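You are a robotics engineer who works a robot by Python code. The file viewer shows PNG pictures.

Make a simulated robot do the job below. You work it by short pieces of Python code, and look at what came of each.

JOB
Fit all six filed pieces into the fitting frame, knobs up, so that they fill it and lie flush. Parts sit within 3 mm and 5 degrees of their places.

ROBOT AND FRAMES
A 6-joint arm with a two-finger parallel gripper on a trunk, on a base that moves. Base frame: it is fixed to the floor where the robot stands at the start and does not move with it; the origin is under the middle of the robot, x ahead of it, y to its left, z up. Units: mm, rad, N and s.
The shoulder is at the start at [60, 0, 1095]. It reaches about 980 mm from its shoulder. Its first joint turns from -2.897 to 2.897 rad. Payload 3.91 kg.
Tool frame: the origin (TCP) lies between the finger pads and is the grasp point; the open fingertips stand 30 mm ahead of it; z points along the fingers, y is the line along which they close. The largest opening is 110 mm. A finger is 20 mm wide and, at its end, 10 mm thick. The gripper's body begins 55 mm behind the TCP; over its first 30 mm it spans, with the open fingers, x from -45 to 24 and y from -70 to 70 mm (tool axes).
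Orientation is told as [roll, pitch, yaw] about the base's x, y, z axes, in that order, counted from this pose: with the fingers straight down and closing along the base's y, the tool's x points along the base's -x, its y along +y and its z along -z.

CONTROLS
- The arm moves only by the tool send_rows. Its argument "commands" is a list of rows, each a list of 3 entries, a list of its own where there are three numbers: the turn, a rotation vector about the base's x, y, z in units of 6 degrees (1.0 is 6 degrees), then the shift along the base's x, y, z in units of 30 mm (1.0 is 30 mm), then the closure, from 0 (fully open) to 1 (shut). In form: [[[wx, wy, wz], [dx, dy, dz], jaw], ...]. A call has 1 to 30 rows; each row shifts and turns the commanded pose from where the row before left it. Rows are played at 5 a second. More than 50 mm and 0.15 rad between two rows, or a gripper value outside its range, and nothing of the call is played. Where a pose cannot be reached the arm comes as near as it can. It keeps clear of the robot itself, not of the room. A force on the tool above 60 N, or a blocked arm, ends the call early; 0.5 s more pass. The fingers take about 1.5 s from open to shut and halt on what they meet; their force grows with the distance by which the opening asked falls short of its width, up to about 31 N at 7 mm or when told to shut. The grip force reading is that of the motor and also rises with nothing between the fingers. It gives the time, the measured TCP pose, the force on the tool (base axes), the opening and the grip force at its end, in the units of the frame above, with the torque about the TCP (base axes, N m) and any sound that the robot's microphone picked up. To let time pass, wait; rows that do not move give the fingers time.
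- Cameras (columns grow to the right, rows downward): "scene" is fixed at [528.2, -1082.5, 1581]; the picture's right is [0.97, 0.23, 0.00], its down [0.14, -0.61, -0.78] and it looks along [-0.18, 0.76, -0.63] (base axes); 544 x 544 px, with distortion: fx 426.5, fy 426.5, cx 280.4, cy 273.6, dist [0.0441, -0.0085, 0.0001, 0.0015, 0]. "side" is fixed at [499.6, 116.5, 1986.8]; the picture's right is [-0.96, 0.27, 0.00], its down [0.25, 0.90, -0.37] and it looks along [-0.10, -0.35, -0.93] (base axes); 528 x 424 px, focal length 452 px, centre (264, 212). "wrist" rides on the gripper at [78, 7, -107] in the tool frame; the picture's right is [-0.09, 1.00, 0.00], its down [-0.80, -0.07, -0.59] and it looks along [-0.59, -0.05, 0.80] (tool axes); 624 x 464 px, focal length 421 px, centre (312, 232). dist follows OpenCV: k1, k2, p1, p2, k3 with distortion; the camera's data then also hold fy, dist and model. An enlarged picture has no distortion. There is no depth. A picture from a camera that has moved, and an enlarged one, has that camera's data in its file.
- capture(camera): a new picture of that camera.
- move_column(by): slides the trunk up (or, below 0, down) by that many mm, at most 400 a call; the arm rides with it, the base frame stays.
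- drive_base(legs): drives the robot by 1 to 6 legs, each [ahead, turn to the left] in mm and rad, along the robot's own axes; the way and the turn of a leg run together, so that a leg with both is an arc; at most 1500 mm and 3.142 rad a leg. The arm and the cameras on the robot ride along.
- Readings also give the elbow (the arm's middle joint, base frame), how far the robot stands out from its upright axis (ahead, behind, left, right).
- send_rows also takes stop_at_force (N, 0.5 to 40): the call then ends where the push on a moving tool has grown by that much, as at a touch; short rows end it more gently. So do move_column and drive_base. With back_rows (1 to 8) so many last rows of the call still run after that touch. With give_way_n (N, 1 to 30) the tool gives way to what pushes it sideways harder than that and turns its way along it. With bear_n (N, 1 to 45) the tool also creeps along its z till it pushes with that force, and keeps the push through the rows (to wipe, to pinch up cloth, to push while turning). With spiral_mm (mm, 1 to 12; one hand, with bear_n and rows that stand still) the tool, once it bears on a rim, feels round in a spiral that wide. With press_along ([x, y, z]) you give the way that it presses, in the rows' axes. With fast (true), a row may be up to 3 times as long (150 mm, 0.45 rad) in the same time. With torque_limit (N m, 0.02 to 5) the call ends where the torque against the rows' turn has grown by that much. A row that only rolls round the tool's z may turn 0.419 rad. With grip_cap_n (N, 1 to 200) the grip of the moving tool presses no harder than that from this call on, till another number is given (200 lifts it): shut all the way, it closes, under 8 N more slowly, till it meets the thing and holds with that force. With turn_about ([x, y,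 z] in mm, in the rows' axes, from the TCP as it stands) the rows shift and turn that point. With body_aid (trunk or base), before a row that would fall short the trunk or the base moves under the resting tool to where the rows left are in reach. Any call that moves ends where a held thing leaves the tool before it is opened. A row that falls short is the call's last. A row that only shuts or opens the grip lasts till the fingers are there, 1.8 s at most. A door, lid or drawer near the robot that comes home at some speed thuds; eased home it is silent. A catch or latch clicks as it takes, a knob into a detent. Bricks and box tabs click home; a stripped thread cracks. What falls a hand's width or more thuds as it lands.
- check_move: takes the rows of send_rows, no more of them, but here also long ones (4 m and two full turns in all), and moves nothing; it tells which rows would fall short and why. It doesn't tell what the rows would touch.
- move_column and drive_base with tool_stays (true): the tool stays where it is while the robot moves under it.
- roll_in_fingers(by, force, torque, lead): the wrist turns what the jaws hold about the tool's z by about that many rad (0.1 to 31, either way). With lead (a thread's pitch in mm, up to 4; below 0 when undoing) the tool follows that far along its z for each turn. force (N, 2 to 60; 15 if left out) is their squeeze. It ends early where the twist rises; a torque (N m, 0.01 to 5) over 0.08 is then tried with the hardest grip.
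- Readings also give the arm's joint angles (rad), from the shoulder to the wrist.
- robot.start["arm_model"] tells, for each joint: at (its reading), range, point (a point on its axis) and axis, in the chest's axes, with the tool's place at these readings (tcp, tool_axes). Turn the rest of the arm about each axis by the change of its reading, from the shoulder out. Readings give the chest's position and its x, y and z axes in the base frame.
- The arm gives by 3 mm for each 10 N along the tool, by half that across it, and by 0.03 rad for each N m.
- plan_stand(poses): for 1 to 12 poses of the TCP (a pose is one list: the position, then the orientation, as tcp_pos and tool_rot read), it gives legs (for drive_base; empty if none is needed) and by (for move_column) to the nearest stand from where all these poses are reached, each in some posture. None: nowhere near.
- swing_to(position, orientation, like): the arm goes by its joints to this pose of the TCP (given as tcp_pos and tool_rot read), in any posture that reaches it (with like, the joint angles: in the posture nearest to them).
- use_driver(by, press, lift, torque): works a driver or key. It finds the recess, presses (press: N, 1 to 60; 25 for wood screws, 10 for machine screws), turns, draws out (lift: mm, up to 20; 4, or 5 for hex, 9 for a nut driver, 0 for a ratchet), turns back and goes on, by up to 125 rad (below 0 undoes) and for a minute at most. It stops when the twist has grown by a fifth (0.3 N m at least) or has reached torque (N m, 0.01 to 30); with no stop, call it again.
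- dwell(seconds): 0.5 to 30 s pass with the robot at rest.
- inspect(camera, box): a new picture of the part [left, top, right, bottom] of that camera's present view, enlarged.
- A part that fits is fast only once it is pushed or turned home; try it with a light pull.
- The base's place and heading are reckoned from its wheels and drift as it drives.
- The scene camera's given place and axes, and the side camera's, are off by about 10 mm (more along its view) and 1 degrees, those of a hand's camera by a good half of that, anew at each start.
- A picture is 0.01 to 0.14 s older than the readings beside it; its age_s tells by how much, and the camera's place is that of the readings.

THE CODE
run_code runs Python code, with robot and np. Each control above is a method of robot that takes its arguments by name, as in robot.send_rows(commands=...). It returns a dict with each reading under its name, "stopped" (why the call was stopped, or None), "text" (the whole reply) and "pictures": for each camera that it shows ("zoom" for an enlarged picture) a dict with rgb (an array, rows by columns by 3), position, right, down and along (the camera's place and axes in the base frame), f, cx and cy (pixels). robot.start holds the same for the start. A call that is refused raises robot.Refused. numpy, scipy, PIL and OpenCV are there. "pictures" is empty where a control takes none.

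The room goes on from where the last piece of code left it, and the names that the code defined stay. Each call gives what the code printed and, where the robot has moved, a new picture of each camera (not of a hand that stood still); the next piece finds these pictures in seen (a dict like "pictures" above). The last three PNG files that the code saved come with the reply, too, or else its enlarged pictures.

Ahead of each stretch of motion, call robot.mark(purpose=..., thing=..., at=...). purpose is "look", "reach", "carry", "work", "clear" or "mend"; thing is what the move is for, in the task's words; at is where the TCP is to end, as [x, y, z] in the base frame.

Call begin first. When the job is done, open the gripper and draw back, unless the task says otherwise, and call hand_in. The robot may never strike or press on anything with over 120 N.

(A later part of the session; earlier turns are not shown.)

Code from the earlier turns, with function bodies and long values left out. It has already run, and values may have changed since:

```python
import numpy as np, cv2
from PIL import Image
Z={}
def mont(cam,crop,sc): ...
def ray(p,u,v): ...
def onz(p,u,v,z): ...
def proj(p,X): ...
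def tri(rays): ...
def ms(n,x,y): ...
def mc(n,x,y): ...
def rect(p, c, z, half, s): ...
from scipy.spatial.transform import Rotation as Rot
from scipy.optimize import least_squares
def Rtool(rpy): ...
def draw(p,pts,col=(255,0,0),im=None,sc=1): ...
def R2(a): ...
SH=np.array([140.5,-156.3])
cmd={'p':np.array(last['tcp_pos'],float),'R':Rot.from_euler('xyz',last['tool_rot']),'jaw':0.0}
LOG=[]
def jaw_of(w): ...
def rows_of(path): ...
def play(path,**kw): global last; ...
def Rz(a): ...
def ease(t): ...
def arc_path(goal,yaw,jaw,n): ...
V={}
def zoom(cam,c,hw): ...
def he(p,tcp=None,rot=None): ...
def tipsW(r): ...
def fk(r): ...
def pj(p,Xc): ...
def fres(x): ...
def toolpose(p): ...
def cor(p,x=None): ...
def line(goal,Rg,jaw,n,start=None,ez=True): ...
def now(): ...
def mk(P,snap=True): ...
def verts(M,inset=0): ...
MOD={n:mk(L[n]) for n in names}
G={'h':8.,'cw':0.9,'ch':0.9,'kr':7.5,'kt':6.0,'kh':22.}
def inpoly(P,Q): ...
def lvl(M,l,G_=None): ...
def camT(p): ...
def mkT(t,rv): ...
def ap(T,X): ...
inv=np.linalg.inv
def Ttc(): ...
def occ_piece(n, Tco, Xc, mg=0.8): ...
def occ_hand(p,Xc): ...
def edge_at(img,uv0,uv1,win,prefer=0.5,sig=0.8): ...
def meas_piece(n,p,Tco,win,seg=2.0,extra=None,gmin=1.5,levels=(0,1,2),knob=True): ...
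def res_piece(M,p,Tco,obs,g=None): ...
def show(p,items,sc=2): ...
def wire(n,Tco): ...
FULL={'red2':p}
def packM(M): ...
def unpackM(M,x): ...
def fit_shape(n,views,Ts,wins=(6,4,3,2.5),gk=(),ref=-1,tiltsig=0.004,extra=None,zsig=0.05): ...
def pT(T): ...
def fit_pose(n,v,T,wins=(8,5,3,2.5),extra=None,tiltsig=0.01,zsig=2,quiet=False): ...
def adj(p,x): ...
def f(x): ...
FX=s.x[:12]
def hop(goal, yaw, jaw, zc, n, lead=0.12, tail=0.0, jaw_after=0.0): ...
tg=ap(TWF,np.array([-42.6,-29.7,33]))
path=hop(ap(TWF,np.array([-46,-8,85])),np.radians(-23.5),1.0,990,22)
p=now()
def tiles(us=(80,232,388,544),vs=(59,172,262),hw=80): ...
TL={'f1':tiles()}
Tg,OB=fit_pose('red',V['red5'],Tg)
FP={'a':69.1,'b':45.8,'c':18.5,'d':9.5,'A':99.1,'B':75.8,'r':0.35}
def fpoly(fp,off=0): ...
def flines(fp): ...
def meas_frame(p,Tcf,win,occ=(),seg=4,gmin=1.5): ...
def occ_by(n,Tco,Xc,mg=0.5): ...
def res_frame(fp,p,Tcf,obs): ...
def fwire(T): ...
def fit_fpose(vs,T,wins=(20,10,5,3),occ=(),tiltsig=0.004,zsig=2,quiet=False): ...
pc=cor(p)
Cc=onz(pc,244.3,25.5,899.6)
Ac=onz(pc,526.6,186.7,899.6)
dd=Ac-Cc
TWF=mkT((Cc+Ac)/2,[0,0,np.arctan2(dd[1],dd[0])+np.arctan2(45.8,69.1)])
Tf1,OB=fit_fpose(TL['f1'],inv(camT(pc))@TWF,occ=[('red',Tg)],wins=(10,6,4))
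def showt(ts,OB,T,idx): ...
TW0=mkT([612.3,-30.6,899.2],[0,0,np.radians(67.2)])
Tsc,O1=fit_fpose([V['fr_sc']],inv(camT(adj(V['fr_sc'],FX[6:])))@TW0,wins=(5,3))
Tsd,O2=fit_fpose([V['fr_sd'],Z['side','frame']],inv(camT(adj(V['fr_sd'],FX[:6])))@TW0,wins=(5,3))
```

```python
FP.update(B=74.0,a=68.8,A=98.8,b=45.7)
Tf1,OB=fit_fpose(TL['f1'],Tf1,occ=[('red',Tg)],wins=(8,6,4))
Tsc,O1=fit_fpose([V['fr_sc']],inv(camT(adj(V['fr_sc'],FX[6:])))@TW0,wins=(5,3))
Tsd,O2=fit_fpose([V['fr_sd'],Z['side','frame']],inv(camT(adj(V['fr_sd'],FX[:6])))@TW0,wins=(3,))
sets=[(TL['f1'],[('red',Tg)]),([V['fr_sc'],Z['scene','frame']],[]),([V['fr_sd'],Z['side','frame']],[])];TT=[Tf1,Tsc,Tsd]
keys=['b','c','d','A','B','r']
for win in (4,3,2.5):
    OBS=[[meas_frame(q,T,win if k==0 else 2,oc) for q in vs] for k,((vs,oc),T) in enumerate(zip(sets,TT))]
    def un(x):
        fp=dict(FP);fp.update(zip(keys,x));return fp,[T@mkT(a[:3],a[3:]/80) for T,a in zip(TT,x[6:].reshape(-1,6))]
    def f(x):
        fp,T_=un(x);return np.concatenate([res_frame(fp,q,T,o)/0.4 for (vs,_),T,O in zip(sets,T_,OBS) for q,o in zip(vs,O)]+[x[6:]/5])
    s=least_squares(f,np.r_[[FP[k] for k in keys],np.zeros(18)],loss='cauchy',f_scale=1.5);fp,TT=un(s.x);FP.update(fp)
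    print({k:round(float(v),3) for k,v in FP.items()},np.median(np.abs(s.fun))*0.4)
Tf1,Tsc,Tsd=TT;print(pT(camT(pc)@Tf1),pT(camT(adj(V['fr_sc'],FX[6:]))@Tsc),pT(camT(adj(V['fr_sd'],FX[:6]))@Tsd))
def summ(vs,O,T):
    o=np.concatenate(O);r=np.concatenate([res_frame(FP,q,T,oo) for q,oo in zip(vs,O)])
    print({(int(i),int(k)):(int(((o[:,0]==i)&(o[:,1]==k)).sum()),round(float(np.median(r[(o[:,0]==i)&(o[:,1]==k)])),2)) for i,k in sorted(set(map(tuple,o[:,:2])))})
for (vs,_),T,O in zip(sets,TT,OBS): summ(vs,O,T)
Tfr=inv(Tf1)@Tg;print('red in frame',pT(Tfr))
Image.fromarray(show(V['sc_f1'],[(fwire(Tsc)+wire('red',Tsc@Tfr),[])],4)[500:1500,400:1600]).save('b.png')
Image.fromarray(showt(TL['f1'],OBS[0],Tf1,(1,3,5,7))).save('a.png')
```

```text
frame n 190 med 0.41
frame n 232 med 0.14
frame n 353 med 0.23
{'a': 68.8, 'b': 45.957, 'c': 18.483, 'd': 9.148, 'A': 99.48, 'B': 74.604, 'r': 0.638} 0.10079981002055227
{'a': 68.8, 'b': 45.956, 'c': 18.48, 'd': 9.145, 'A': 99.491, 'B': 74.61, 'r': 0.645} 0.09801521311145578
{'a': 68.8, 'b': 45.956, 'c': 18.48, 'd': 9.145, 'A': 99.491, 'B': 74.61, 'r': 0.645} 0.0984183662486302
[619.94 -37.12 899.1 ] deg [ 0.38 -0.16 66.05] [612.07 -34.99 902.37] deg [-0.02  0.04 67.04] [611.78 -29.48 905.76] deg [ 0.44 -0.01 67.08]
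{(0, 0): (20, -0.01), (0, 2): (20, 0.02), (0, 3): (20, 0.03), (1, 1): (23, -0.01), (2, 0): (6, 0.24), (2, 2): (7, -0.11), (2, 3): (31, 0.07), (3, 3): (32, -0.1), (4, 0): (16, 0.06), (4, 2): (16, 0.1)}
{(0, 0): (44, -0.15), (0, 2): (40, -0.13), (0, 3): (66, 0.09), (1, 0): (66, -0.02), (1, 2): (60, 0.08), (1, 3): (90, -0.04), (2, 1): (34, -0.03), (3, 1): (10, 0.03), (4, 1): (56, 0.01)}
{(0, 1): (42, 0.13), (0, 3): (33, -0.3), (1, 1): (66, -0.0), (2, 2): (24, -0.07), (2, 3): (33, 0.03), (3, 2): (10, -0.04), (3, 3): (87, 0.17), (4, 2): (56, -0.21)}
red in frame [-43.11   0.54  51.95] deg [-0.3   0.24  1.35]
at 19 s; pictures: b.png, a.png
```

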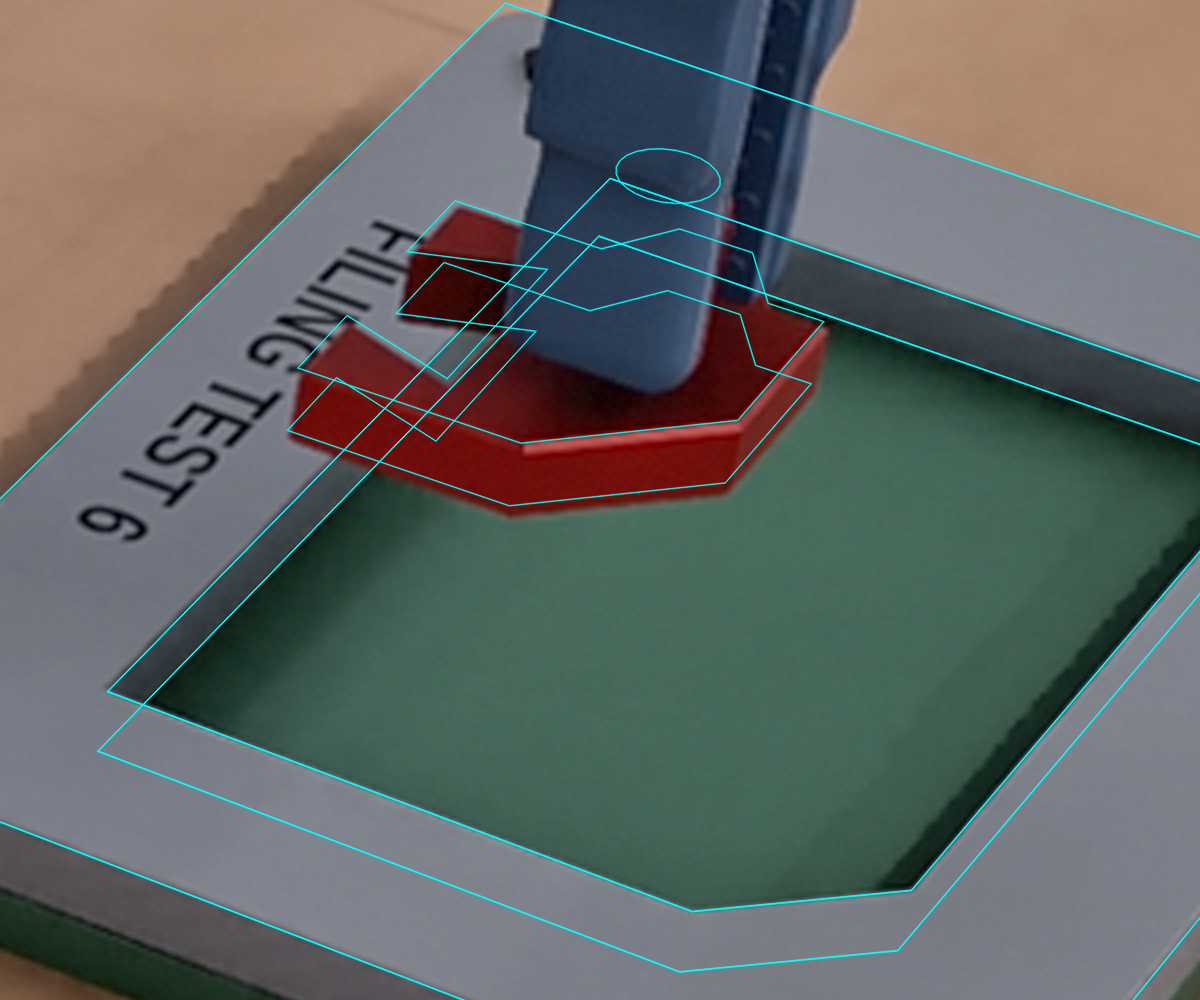

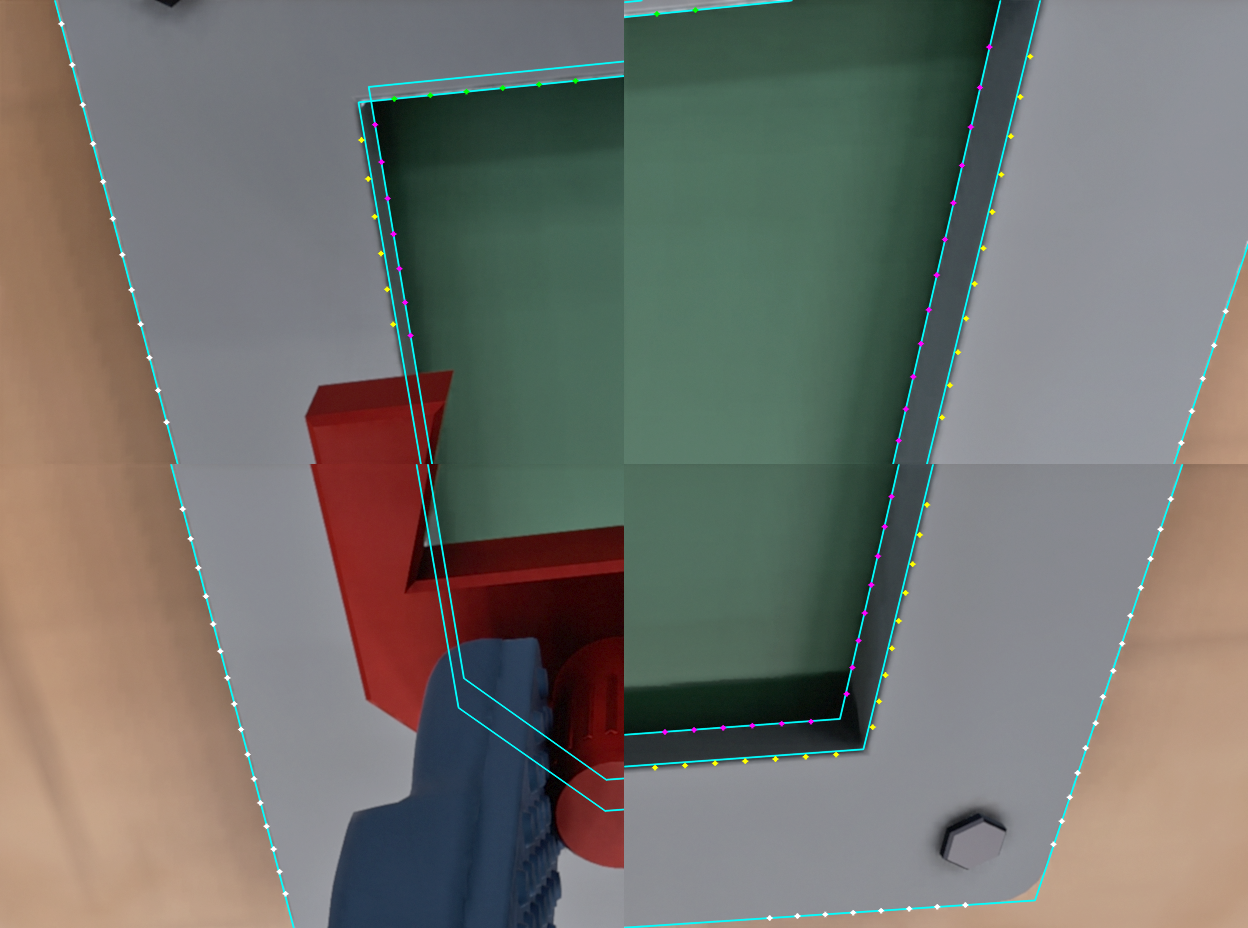

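```python
def sT(T,s): 
    Q=T.copy();Q[:3,3]*=s;return Q
sc=0.993
for win in (3,2,1.5):
    Tq=lambda s:sT(Tsc,s)@inv(sT(Tf1,s))@Tg
    o=meas_piece('red',V['sc_f1'],Tq(sc),win,knob=False,levels=(1,2));o=o[np.isin(o[:,0],[7,8,9,10,11,4])&((o[:,1]==2)|np.isin(o[:,0],[4,7,8]))]
    s=least_squares(lambda x:res_piece(MOD['red'],V['sc_f1'],Tq(x[0]),o),[sc],loss='cauchy',f_scale=0.5);sc=s.x[0];print(sc,len(o),np.median(np.abs(s.fun)))
print({(int(i),int(k)):round(float(np.median(s.fun[(o[:,0]==i)&(o[:,1]==k)])),2) for i,k in sorted(set(map(tuple,o[:,:2])))})
Image.fromarray(show(V['sc_f1'],[(wire('red',Tq(sc)),o)],5)[750:1350,750:1650]).save('b.png')
for k in FP: FP[k]*=sc
Tf1,Tsc,Tsd=[sT(T,sc) for T in (Tf1,Tsc,Tsd)]
print({k:round(float(v),3) for k,v in FP.items()});print(pT(camT(pc)@Tf1));Tfr=inv(Tf1)@Tg;print('red in frame',pT(Tfr))
```

```text
0.9930711501113425 44 0.11380789255496176
0.993070749842466 44 0.11396165598251834
0.9930643740886447 43 0.11633197013546503
{(4, 1): 0.22, (8, 1): -0.11, (9, 2): -0.02, (10, 2): 0.12, (11, 2): -0.12}
{'a': 68.323, 'b': 45.637, 'c': 18.352, 'd': 9.082, 'A': 98.801, 'B': 74.092, 'r': 0.641}
[619.34 -37.11 900.48] deg [ 0.38 -0.16 66.05]
red in frame [-42.87  -0.03  50.57] deg [-0.3   0.24  1.35]
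at 19 s; pictures: b.png
```

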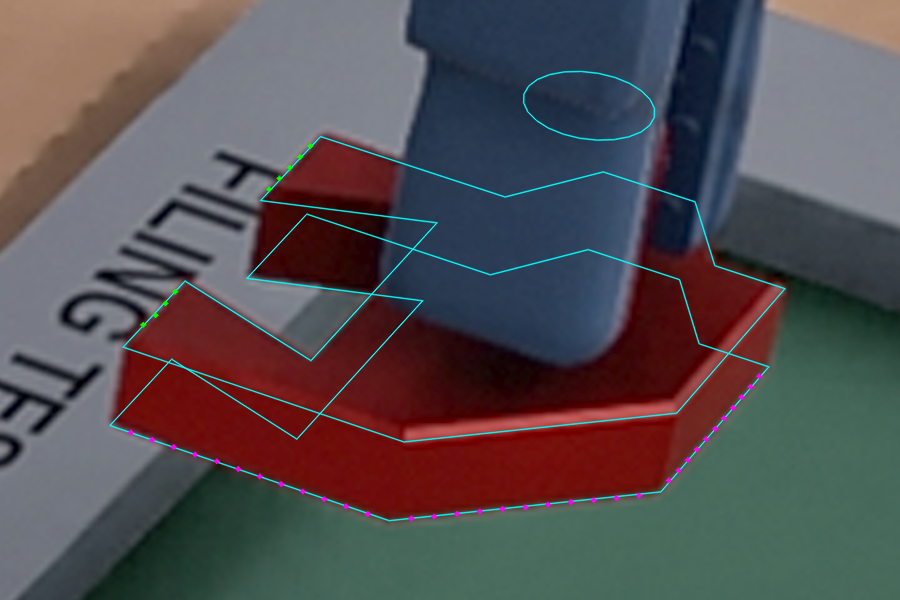

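```python
def Ttool(p):
    t,Rt=toolpose(p);T=np.eye(4);T[:3,:3]=Rt;T[:3,3]=t;return T
def aim(p,Tcf,Tcg,des,yaw=0.0,tiltgain=1.0):
    Twf=camT(cor(p))@Tcf;cur=inv(Tcf)@Tcg;e=Rot.from_matrix(cur[:3,:3]).as_rotvec()
    D=Twf@mkT(des,[e[0]*(1-tiltgain),e[1]*(1-tiltgain),yaw])@inv(cur)@inv(Twf);T=Ttool(p);N=D@T
    return cmd['p']+N[:3,3]-T[:3,3],Rot.from_matrix(D[:3,:3])*cmd['R']
PLACED={}
HIST=[]
def look(n,Tg,Twf,tag,wins=(14,8,5,3),hw=104):
    p=now();ts=tiles();TL[tag]=ts;FULL[tag]=p
    v=zoom('wrist',(306,148),hw)
    Tcf=inv(camT(cor(p)))@Twf
    Tg,OB=fit_pose(n,v,Tg,wins=(5,3,2.5))
    Tcf,OF=fit_fpose(ts,Tcf,occ=[(n,Tg)]+[(m,Tcf@T) for m,T in PLACED.items()],wins=wins)
    print('in tool',pT(Ttc()@Tg));print('frame in world',pT(camT(cor(p))@Tcf));print('IN FRAME',pT(inv(Tcf)@Tg))
    HIST.append((tag,cmd['p'].copy(),cmd['R'],Tcf,Tg,LOG[-1],p))
    Image.fromarray(show(v,[(wire(n,Tg)+fwire(Tcf),OB[0])])).save('a.png')
    return p,Tcf,Tg
TWF=camT(pc)@Tf1;HIST.append(('f1',cmd['p'].copy(),cmd['R'],Tf1,Tg,LOG[-1],p))
GOAL={'red':np.array([-42.03,-29.67])}
gp,gR=aim(p,Tf1,Tg,[*(GOAL['red']+0.4),12.5])
r=play(line(gp,gR,1.0,6))
p,Tcf,Tg=look('red',Tg,TWF,'r2')
```

```text
t 20.9 stopped None | cmd [629.   -86.85 946.33] [0.004, 0.0054, -0.4337] | tcp [629.7, -86.3, 946.5] [-0.005, 0.002, -0.433] F [0.1, 0.2, -0.5] T [0.01, -0.02, 0.0] w 12.5 31.7
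cam-tcp [628.24 -88.08 946.92] [-0.0051, 0.0043, -0.4327] fk [628.69 -87.5  945.68] [-0.0043, 0.0037, -0.4328]
red n 167 med 0.23
frame n 139 med 0.16
in tool [ 0.47  0.08 32.92] deg [-179.86    0.31   88.86]
frame in world [618.71 -38.56 901.12] deg [ 0.4  -0.23 66.08]
IN FRAME [-41.43 -28.07  13.24] deg [-0.01  0.21  0.26]
at 21 s; pictures: scene, wrist, side, a.png
```

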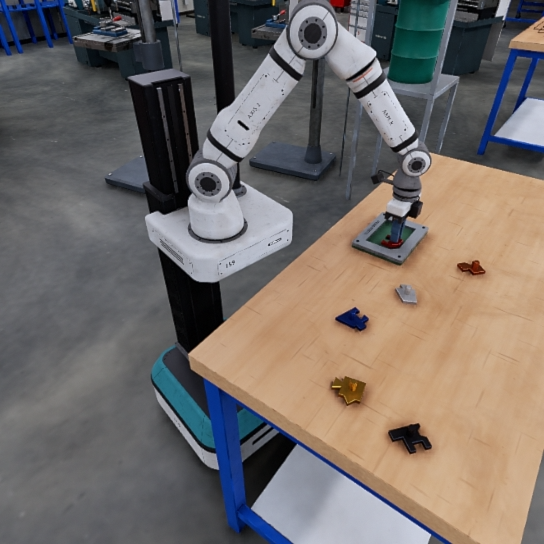

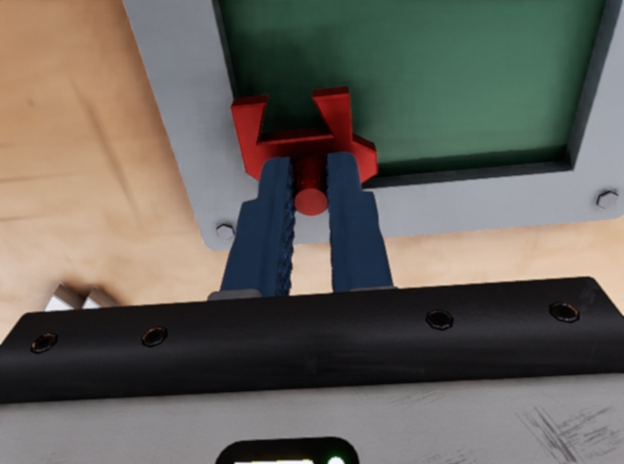

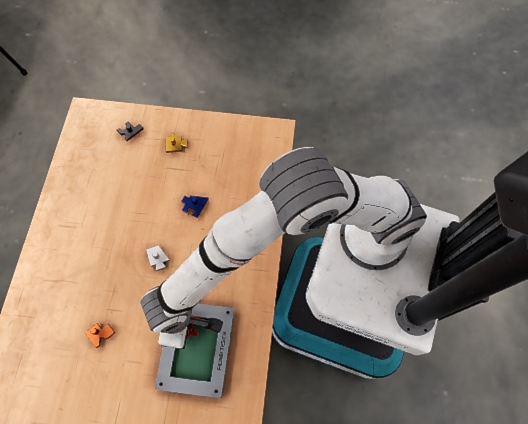

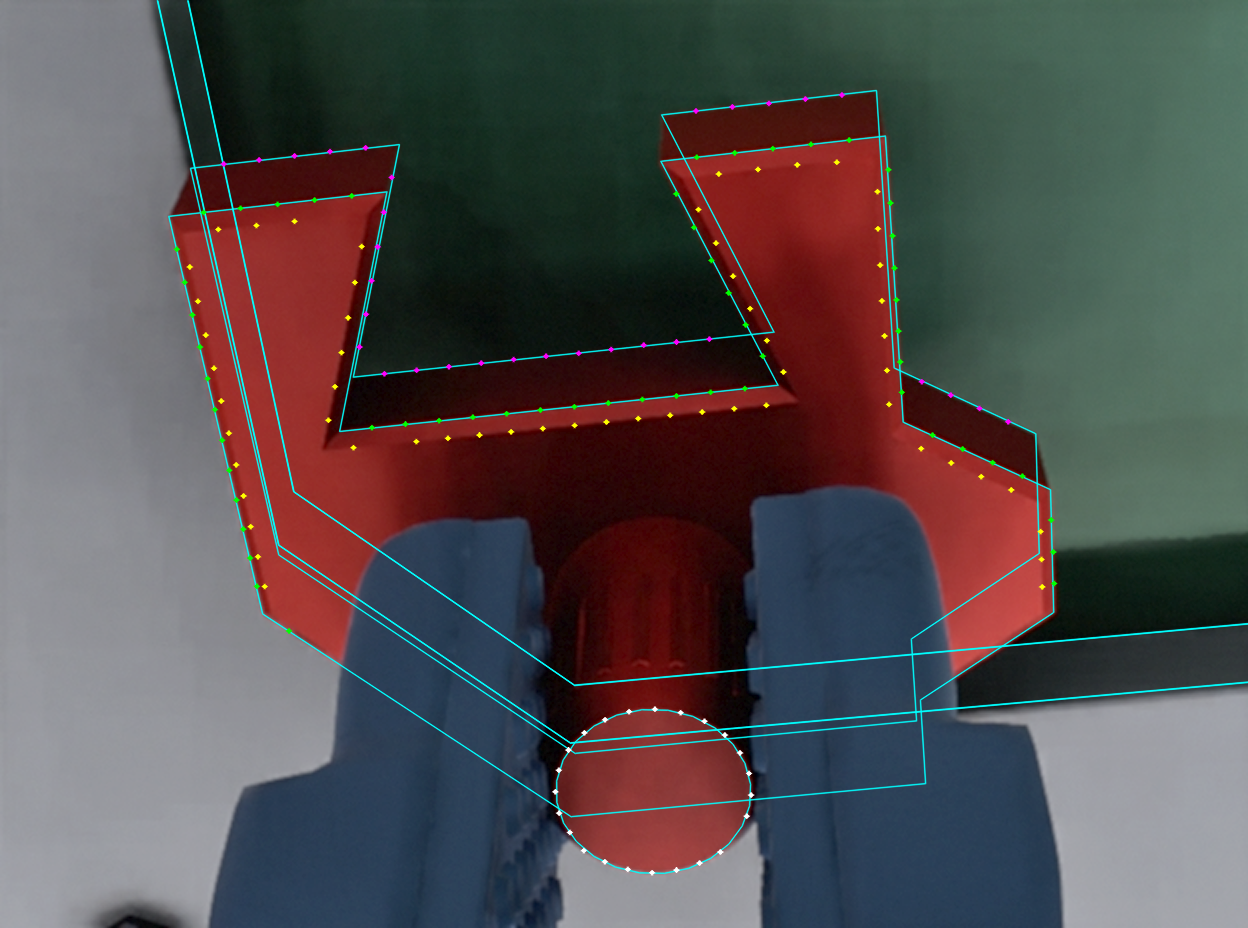

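```python
TWF=camT(cor(p))@Tcf
gp,gR=aim(p,Tcf,Tg,[*(GOAL['red']+0.15),2.5])
r=play(line(gp,gR,1.0,4,ez=False),stop_at_force=4)
p,Tcf,Tg=look('red',Tg,TWF,'r3')
```

```text
t 22.1 stopped None | cmd [630.04 -87.89 935.58] [0.0076, 0.0057, -0.4383] | tcp [631.0, -90.2, 936.6] [0.002, 0.008, -0.443] F [-0.3, 0.4, -0.8] T [0.02, 0.01, 0.0] w 12.5 30.7
cam-tcp [629.8  -89.5  936.48] [0.0031, 0.0093, -0.4409] fk [629.81 -89.56 935.18] [0.0022, 0.0105, -0.4407]
red n 161 med 0.19
frame n 123 med 0.16
in tool [ 0.51  0.1  32.84] deg [-179.88    0.31   88.83]
frame in world [619.01 -38.07 900.75] deg [ 0.37 -0.3  66.08]
IN FRAME [-42.39 -29.89   3.3 ] deg [ 0.29 -0.2  -0.17]
at 22 s; pictures: scene, wrist, side, a.png
```

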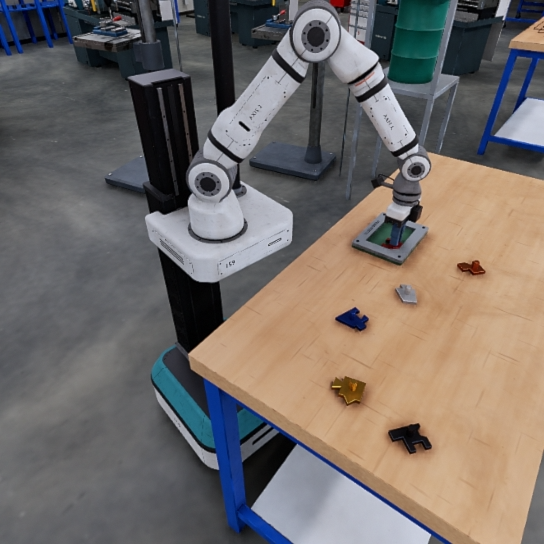

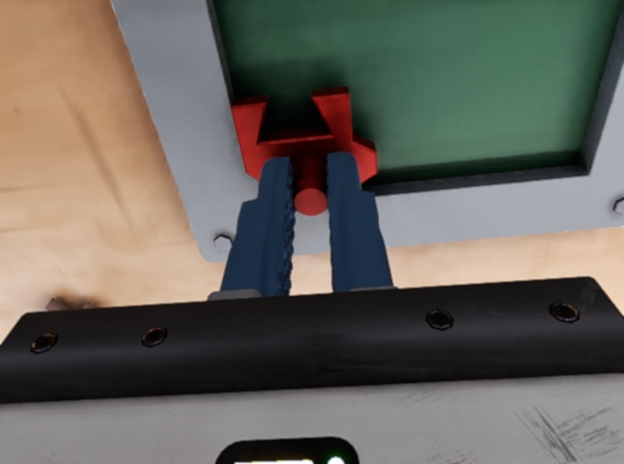

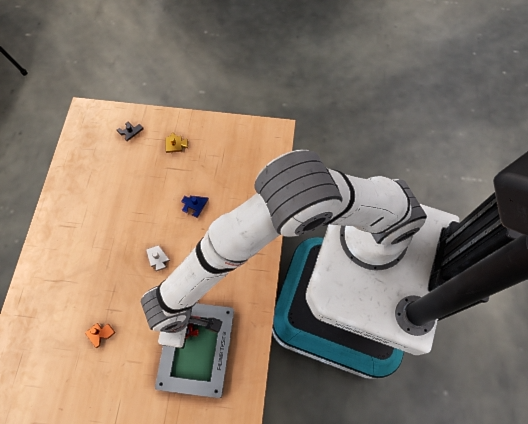

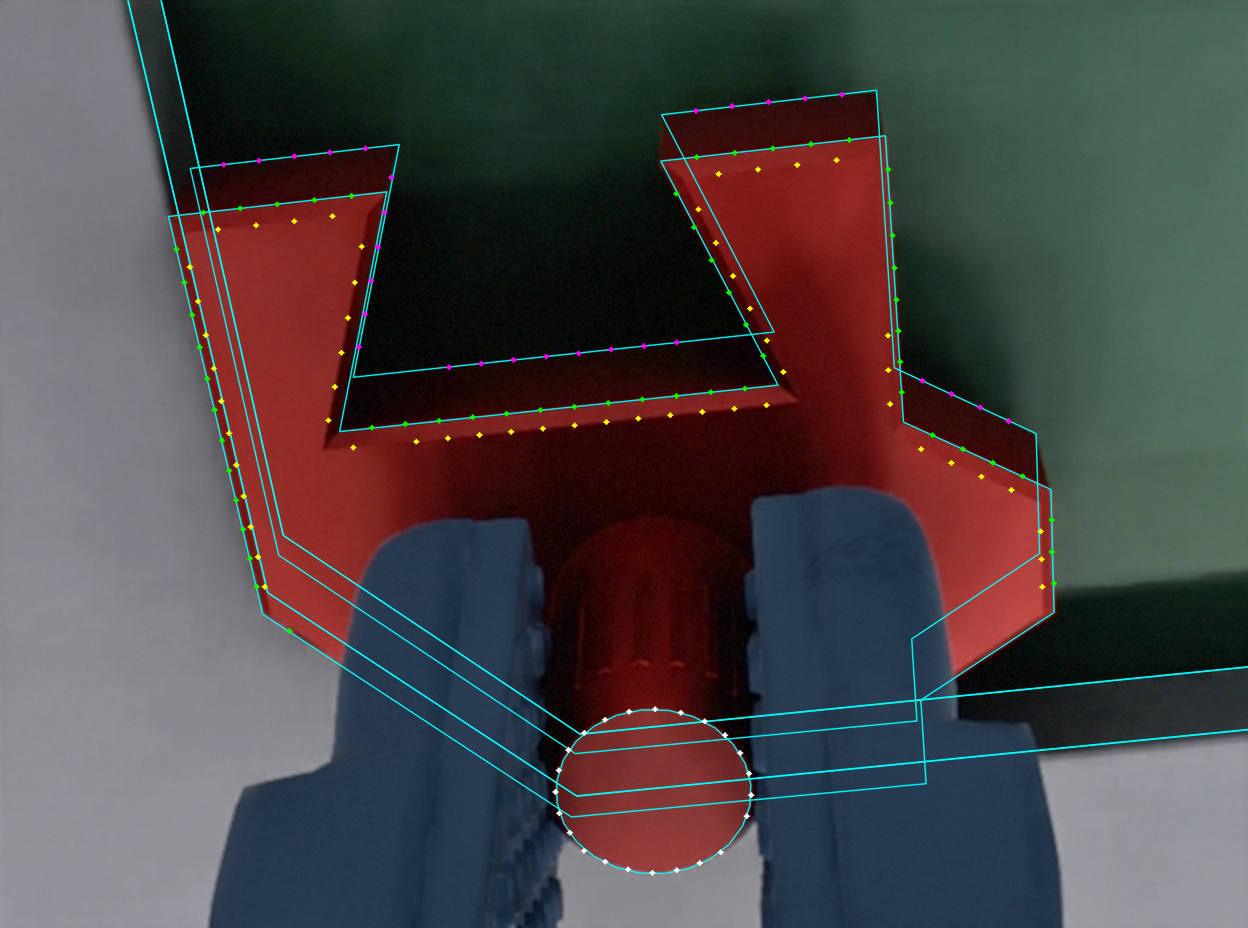

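```python
TWF=camT(cor(p))@Tcf
gp,gR=aim(p,Tcf,Tg,[-42.1,-29.7,-0.6],tiltgain=0.5)
r=play(line(gp,gR,1.0,3,ez=False)+[(gp,gR,1.0)]*2,stop_at_force=6)
p,Tcf,Tg=look('red',Tg,TWF,'r4')
print(r['text'])
```

```text
t 23.3 stopped None | cmd [629.93 -87.43 931.69] [0.0059, 0.0031, -0.4354] | tcp [630.4, -88.0, 932.6] [0.007, 0.003, -0.441] F [0.6, 0.4, -0.3] T [-0.05, -0.01, 0.02] w 12.5 30.3
cam-tcp [630.21 -88.64 932.83] [0.0054, 0.0031, -0.4407] fk [629.43 -89.5  932.22] [0.0069, 0.0027, -0.4407]
red n 161 med 0.17
frame n 127 med 0.16
in tool [ 0.54  0.08 32.75] deg [-179.9     0.22   88.83]
frame in world [620.09 -37.72 899.87] deg [ 0.41 -0.19 66.09]
IN FRAME [-42.18 -29.24   0.56] deg [-0.13 -0.35 -0.17]
time_s: 23.3
tcp_pos: [630.4, -88.0, 932.6]
tool_rot: [0.007, 0.003, -0.441]
contact_force: [0.6, 0.4, -0.3]
mean force: [-0.42, 0.16, -0.5]
wrist_torque: [-0.05, -0.01, 0.02]
width: 12.5
grip_force: 30.3
joint angles: [-0.784, 0.559, 0.0, 1.951, 0.012, 0.63, 0.564]
elbow: [384.0, -121.5, 1415.1]
joints allow a turn about the tool's z of: [2.443, -3.491]
trunk travel left (down, up): [-520.0, 90.0]
robot x, y, heading: [91.0, -120.3, -0.655]
stands out: [469.0, 260.0, 409.0, 263.0]
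chest position: [92.7, -119.9, 1094.4]
chest axes: [[0.7954, -0.606, -0.0001], [0.606, 0.7954, -0.0001], [0.0001, 0.0, 1.0]]
at 23 s; pictures: scene, wrist, side, a.png
```

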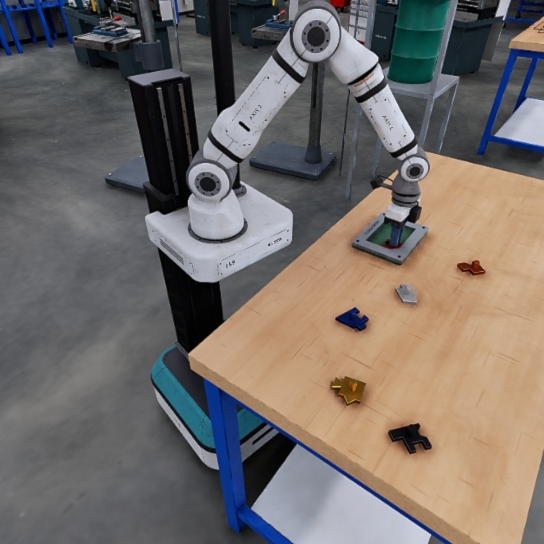

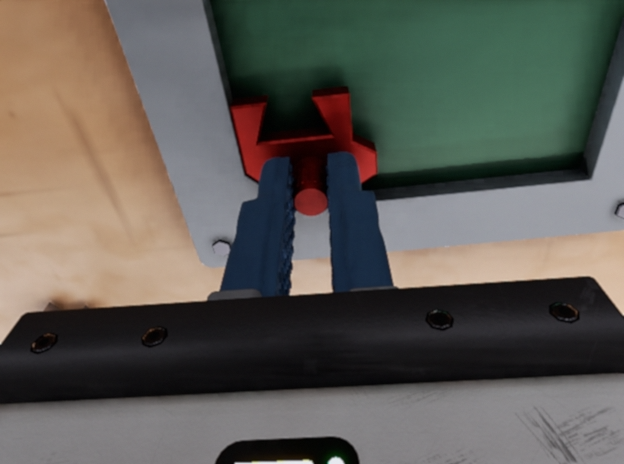

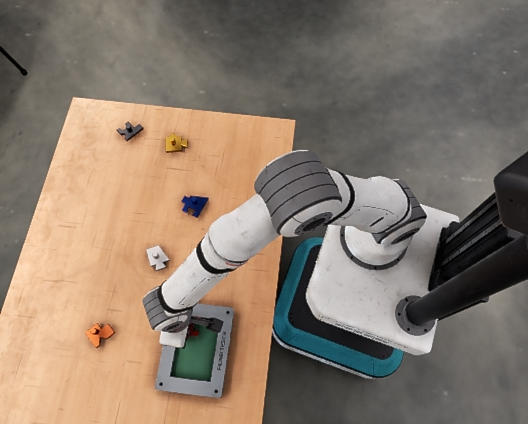

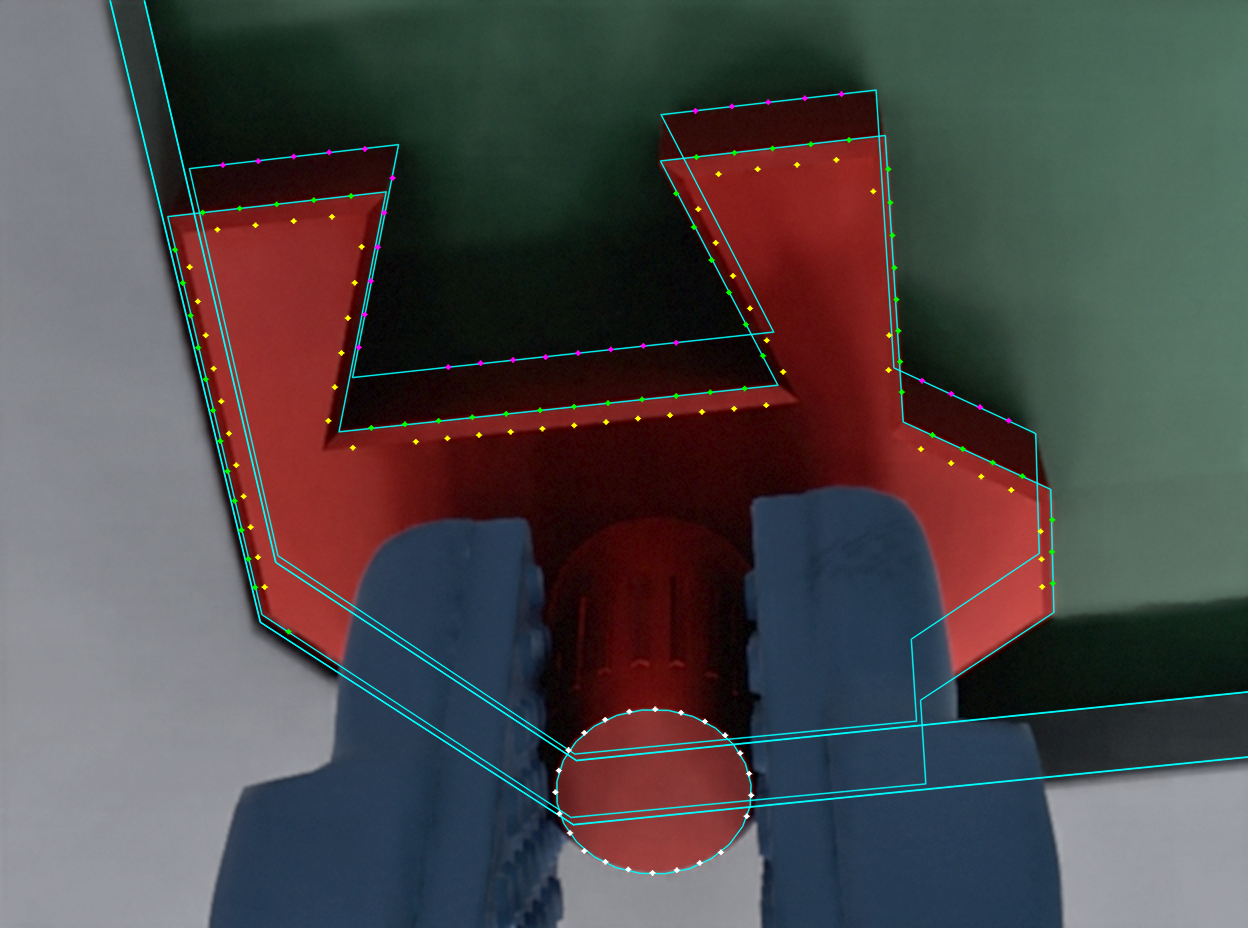

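```python
TWF=camT(cor(p))@Tcf
def nudge(d): return cmd['p']+TWF[:3,:3]@np.array(d,float)
gp=nudge([0.05,-0.45,-1.0])
r=play(line(gp,cmd['R'],1.0,2,ez=False)+[(gp,cmd['R'],1.0)]*2,stop_at_force=8)
p,Tcf,Tg=look('red',Tg,TWF,'r5')
print(r['mean force'],r['joint angles'])
```

```text
t 24.3 stopped None | cmd [630.35 -87.56 930.68] [0.0059, 0.0031, -0.4354] | tcp [630.5, -87.9, 932.4] [0.005, 0.002, -0.442] F [-0.6, 0.1, 4.1] T [-0.1, 0.08, -0.01] w 12.5 30.7
cam-tcp [629.63 -88.34 933.51] [0.0025, -0.0003, -0.4401] fk [629.02 -89.35 932.17] [0.0045, 0.0031, -0.4423]
red n 159 med 0.14
frame n 128 med 0.18
in tool [ 0.53  0.04 32.76] deg [-179.9     0.06   88.84]
frame in world [619.47 -37.59 900.66] deg [ 0.26 -0.17 66.14]
IN FRAME [-42.16 -29.3    0.35] deg [-0.18 -0.03 -0.2 ]
[-0.62, 0.34, 4.99] [-0.785, 0.56, 0.0, 1.95, 0.009, 0.632, 0.569]
at 24 s; pictures: scene, wrist, side, a.png
```

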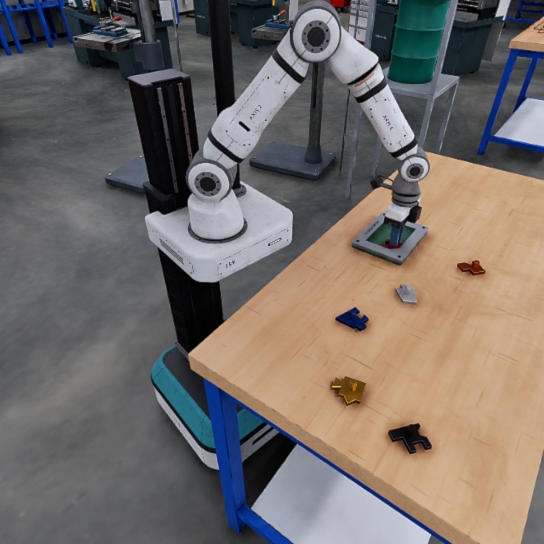

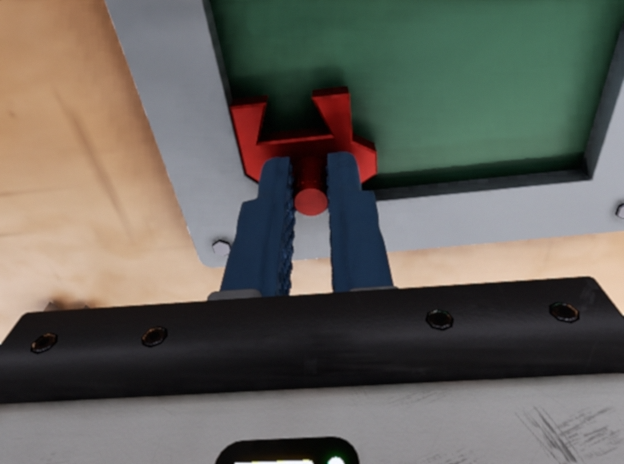

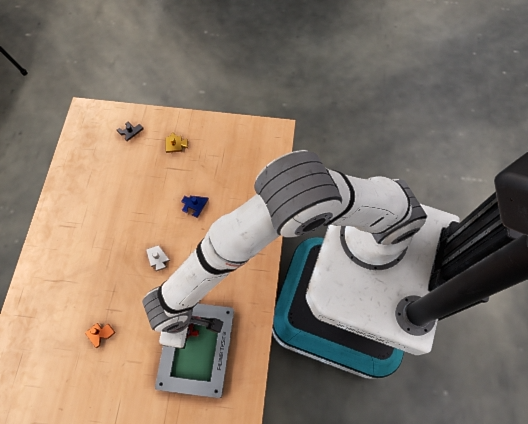

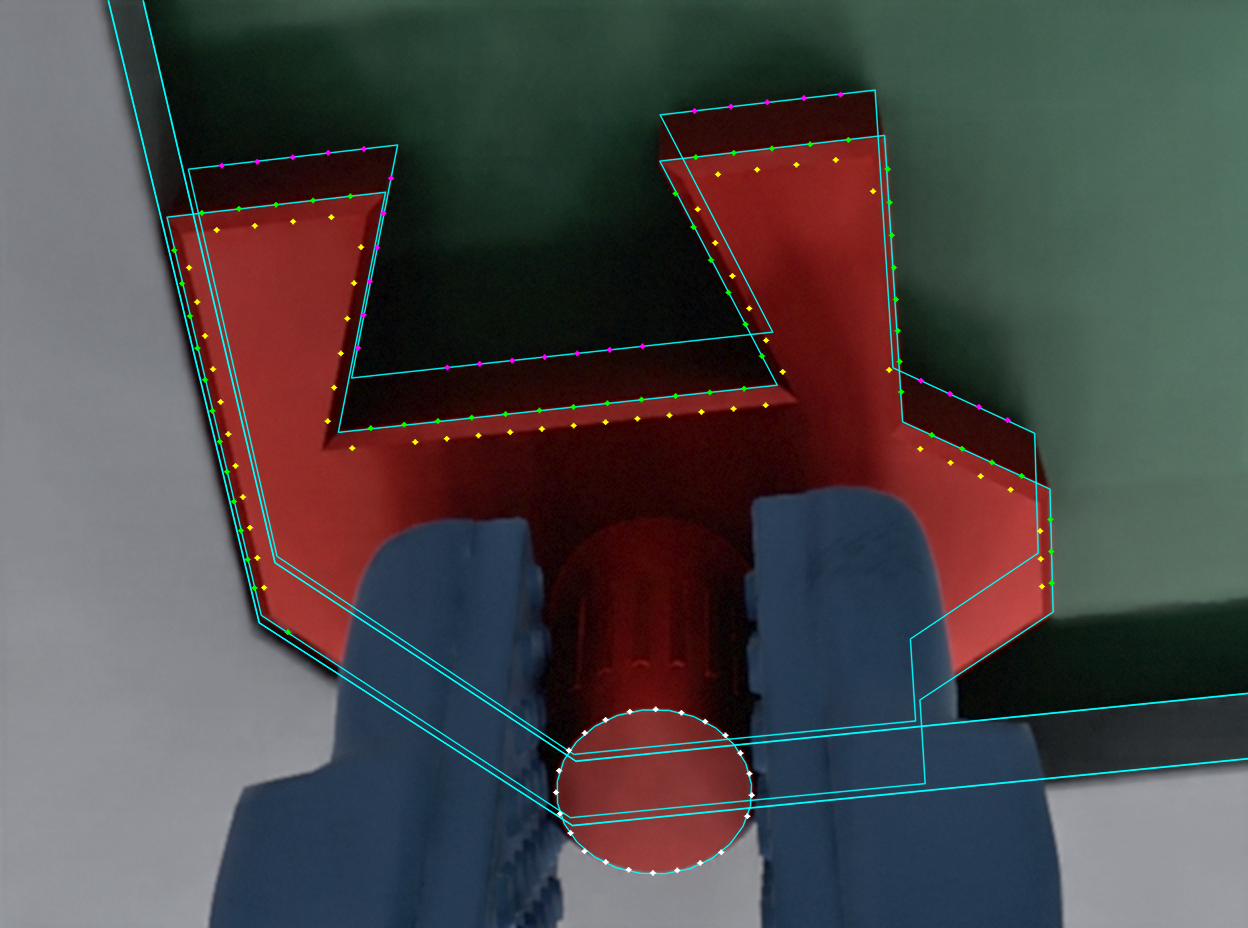

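```python
gp=nudge([0,-0.1,1.0])
r=play(line(gp,cmd['R'],1.0,1,ez=False)+[(gp,cmd['R'],1.0)]*2)
p,Tcf,Tg=look('red',Tg,TWF,'r6')
print(r['mean force'],r['joint angles'])
```

```text
t 25.0 stopped None | cmd [630.45 -87.6  931.68] [0.0059, 0.0031, -0.4354] | tcp [630.5, -87.9, 932.5] [0.005, 0.002, -0.442] F [-0.2, -0.2, 2.5] T [-0.06, 0.06, 0.0] w 12.5 30.8
cam-tcp [629.71 -88.43 933.47] [0.0032, 0.0003, -0.4399] fk [629.34 -89.21 932.59] [0.0055, 0.0027, -0.4411]
red n 159 med 0.18
frame n 128 med 0.18
in tool [ 0.53  0.04 32.77] deg [-179.88    0.03   88.85]
frame in world [619.52 -37.64 900.59] deg [ 0.26 -0.17 66.14]
IN FRAME [-42.18 -29.32   0.37] deg [-0.13 -0.04 -0.2 ]
[-0.3, -0.02, 3.14] [-0.785, 0.559, 0.0, 1.95, 0.01, 0.632, 0.567]
at 25 s; pictures: scene, wrist, side, a.png
```

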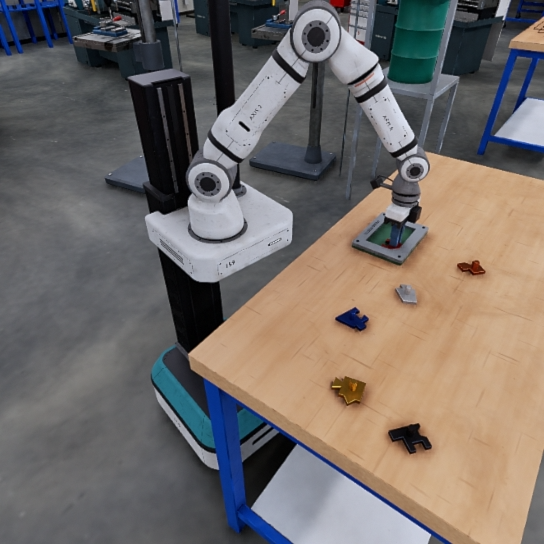

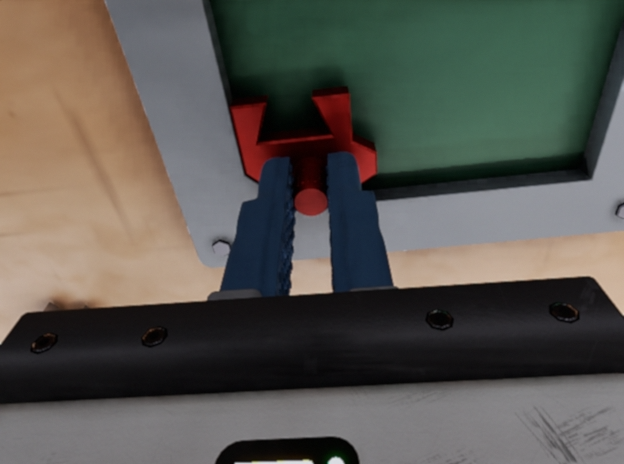

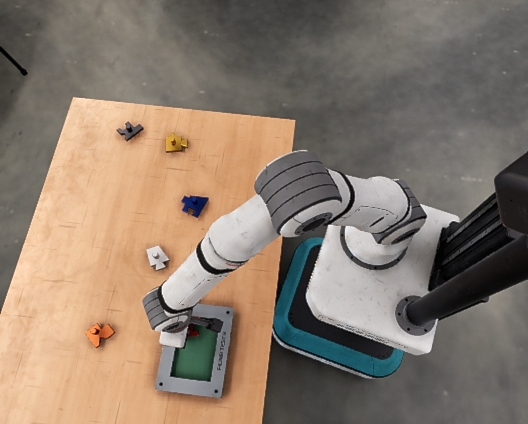

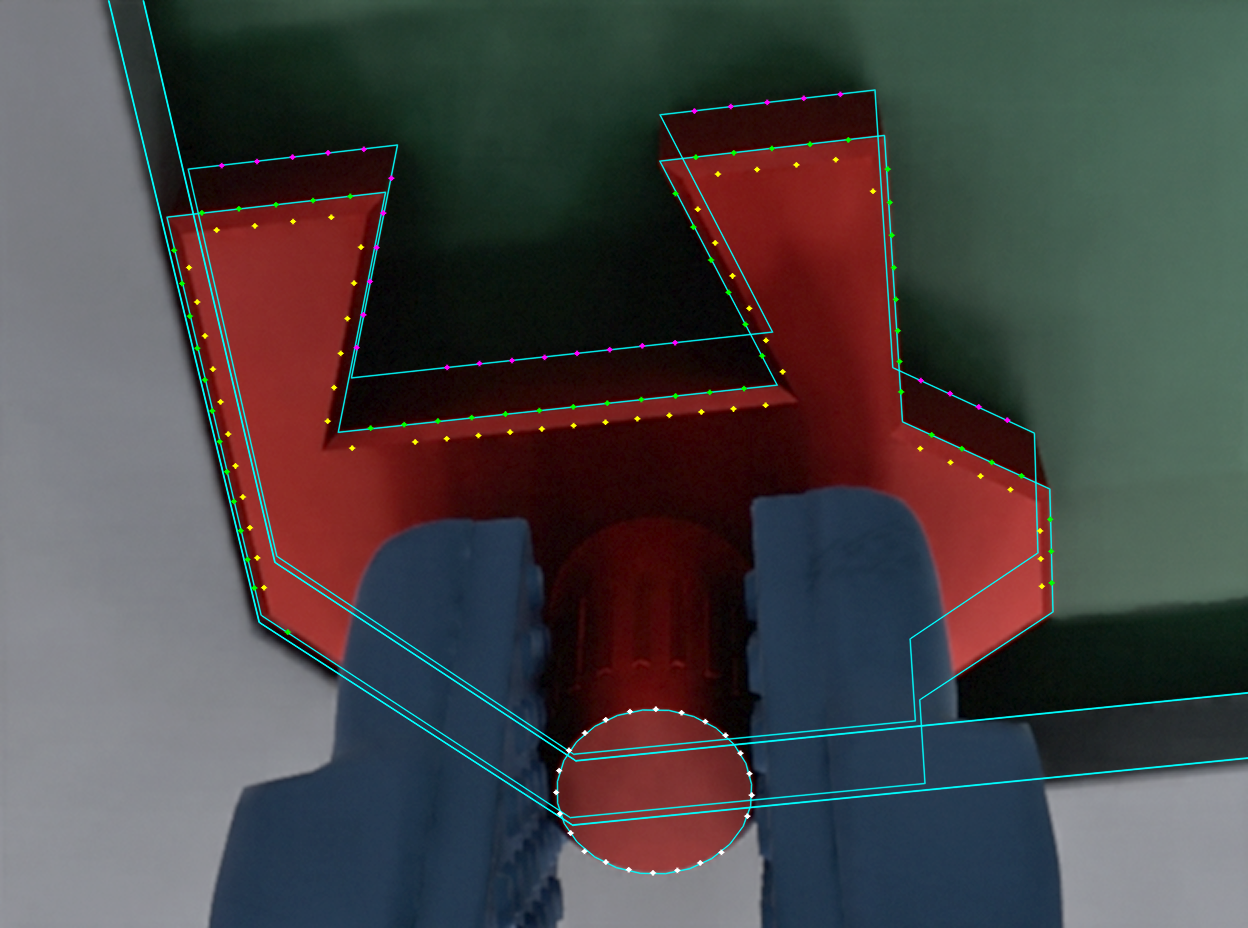

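```python
def scene_check(n,Tfr,save='b.png'):
    global Tsc
    v=zoom('scene',(390,238),45)
    T=Tsc@Tfr;c=pj(v,T[:3,3]).astype(int)*5
    im=show(v,[(wire(n,T)[:1]+[ap(T,lvl(MOD[n],0))],[])],5);im0=show(v,[],5)
    sl=np.s_[max(0,c[1]-300):c[1]+300,max(0,c[0]-500):c[0]+500]
    Image.fromarray(np.vstack([im0[sl],im[sl]])).save(save);return v
Tfr=inv(Tcf)@Tg
v=scene_check('red',Tfr)
# pocket edges as seen now, to be sure that the frame has not moved
Tn,O=fit_fpose([v],Tsc,wins=(2,2),occ=[('red',Tsc@Tfr)],tiltsig=0.0001,zsig=0.01);print(pT(inv(Tsc)@Tn))
```

```text
frame n 187 med 0.08
[ 0.   -0.03  0.04] deg [ 0.   -0.    0.01]
at 25 s; pictures: b.png
```

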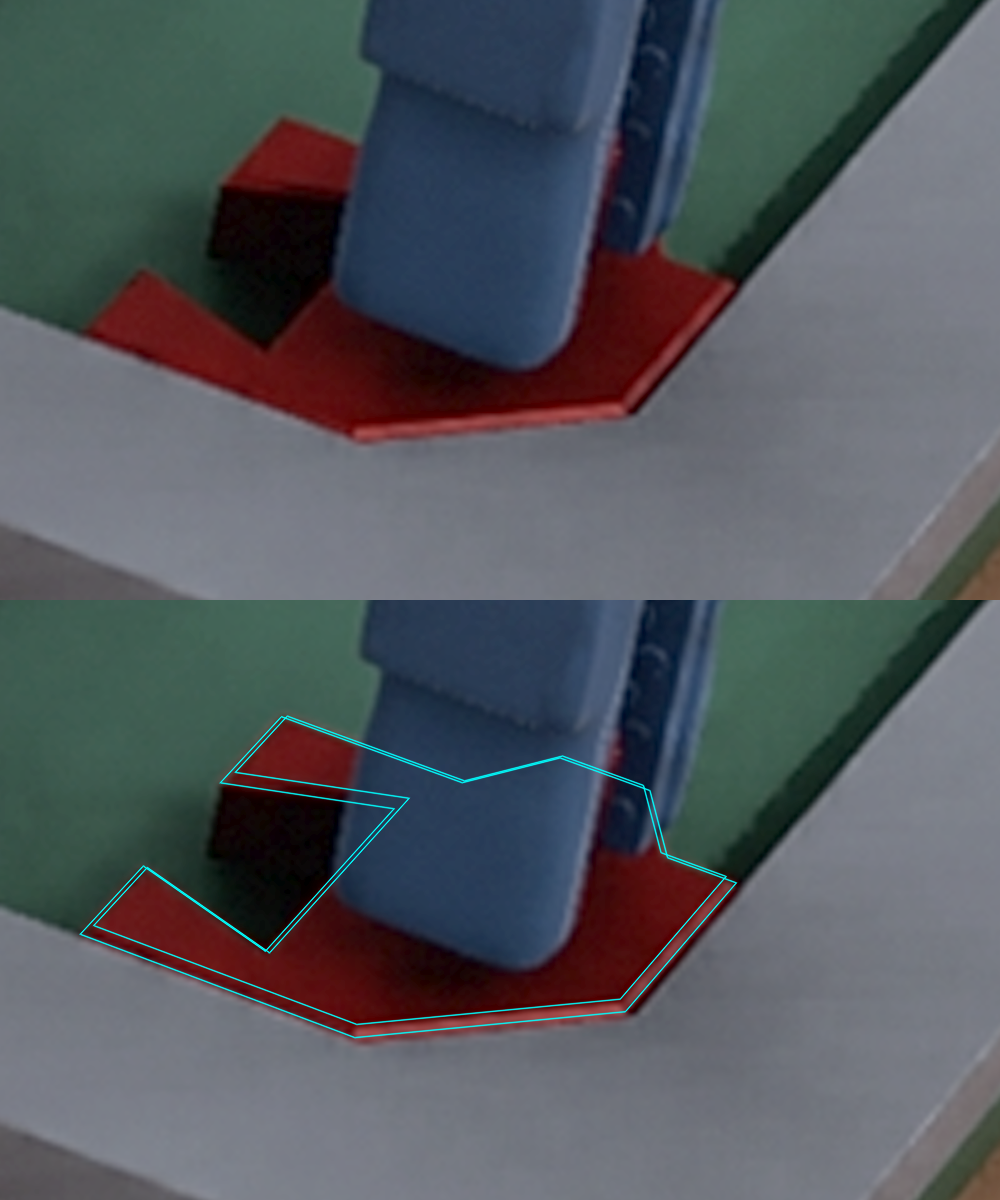

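```python
def rescale(sc):
    global Tsc,Tsd
    for k in FP: FP[k]*=sc
    Tsc,Tsd=sT(Tsc,sc),sT(Tsd,sc)
rescale(0.998)
gp=nudge([0,-0.8,0.9])
r=play(line(gp,cmd['R'],1.0,1,ez=False)+[(gp,cmd['R'],1.0)]*2)
p,Tcf,Tg=look('red',Tg,TWF,'r7')
print(r['mean force'],r['joint angles'],FP)
def wallgaps(n,T):
    P=ap(T,lvl(MOD[n],1))[:,:2];F=fpoly(FP);e=np.roll(F,-1,0)-F;e/=np.linalg.norm(e,axis=1)[:,None];ni=np.c_[-e[:,1],e[:,0]]
    return np.array([((P-F[i])@ni[i]).min() for i in range(5)])
print(wallgaps('red',inv(Tcf)@Tg))
```

```text
t 25.7 stopped None | cmd [631.19 -87.93 932.58] [0.0059, 0.0031, -0.4354] | tcp [631.0, -88.6, 932.8] [0.008, 0.004, -0.441] F [-0.3, 0.0, 1.0] T [0.0, 0.05, 0.03] w 12.5 30.8
cam-tcp [630.6  -88.37 933.02] [0.0055, 0.0032, -0.4382] fk [629.78 -88.91 932.55] [0.0059, 0.0043, -0.4407]
red n 160 med 0.18
frame n 125 med 0.15
in tool [ 0.53  0.03 32.76] deg [-179.87    0.03   88.85]
frame in world [619.39 -37.71 900.5 ] deg [ 0.36 -0.26 66.22]
IN FRAME [-41.61 -30.04   0.13] deg [-0.05 -0.09 -0.18]
[-0.76, 0.24, 0.9] [-0.785, 0.56, 0.0, 1.948, 0.012, 0.634, 0.565] {'a': np.float64(68.18618327942416), 'b': np.float64(45.54611709070286), 'c': np.float64(18.314879848458684), 'd': np.float64(9.063712761808189), 'A': np.float64(98.60330839055051), 'B': np.float64(73.94416239302295), 'r': np.float64(0.6394872101244881)}
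[83.79 46.    0.7   0.26 -0.12]
at 26 s; pictures: scene, wrist, side, a.png
```

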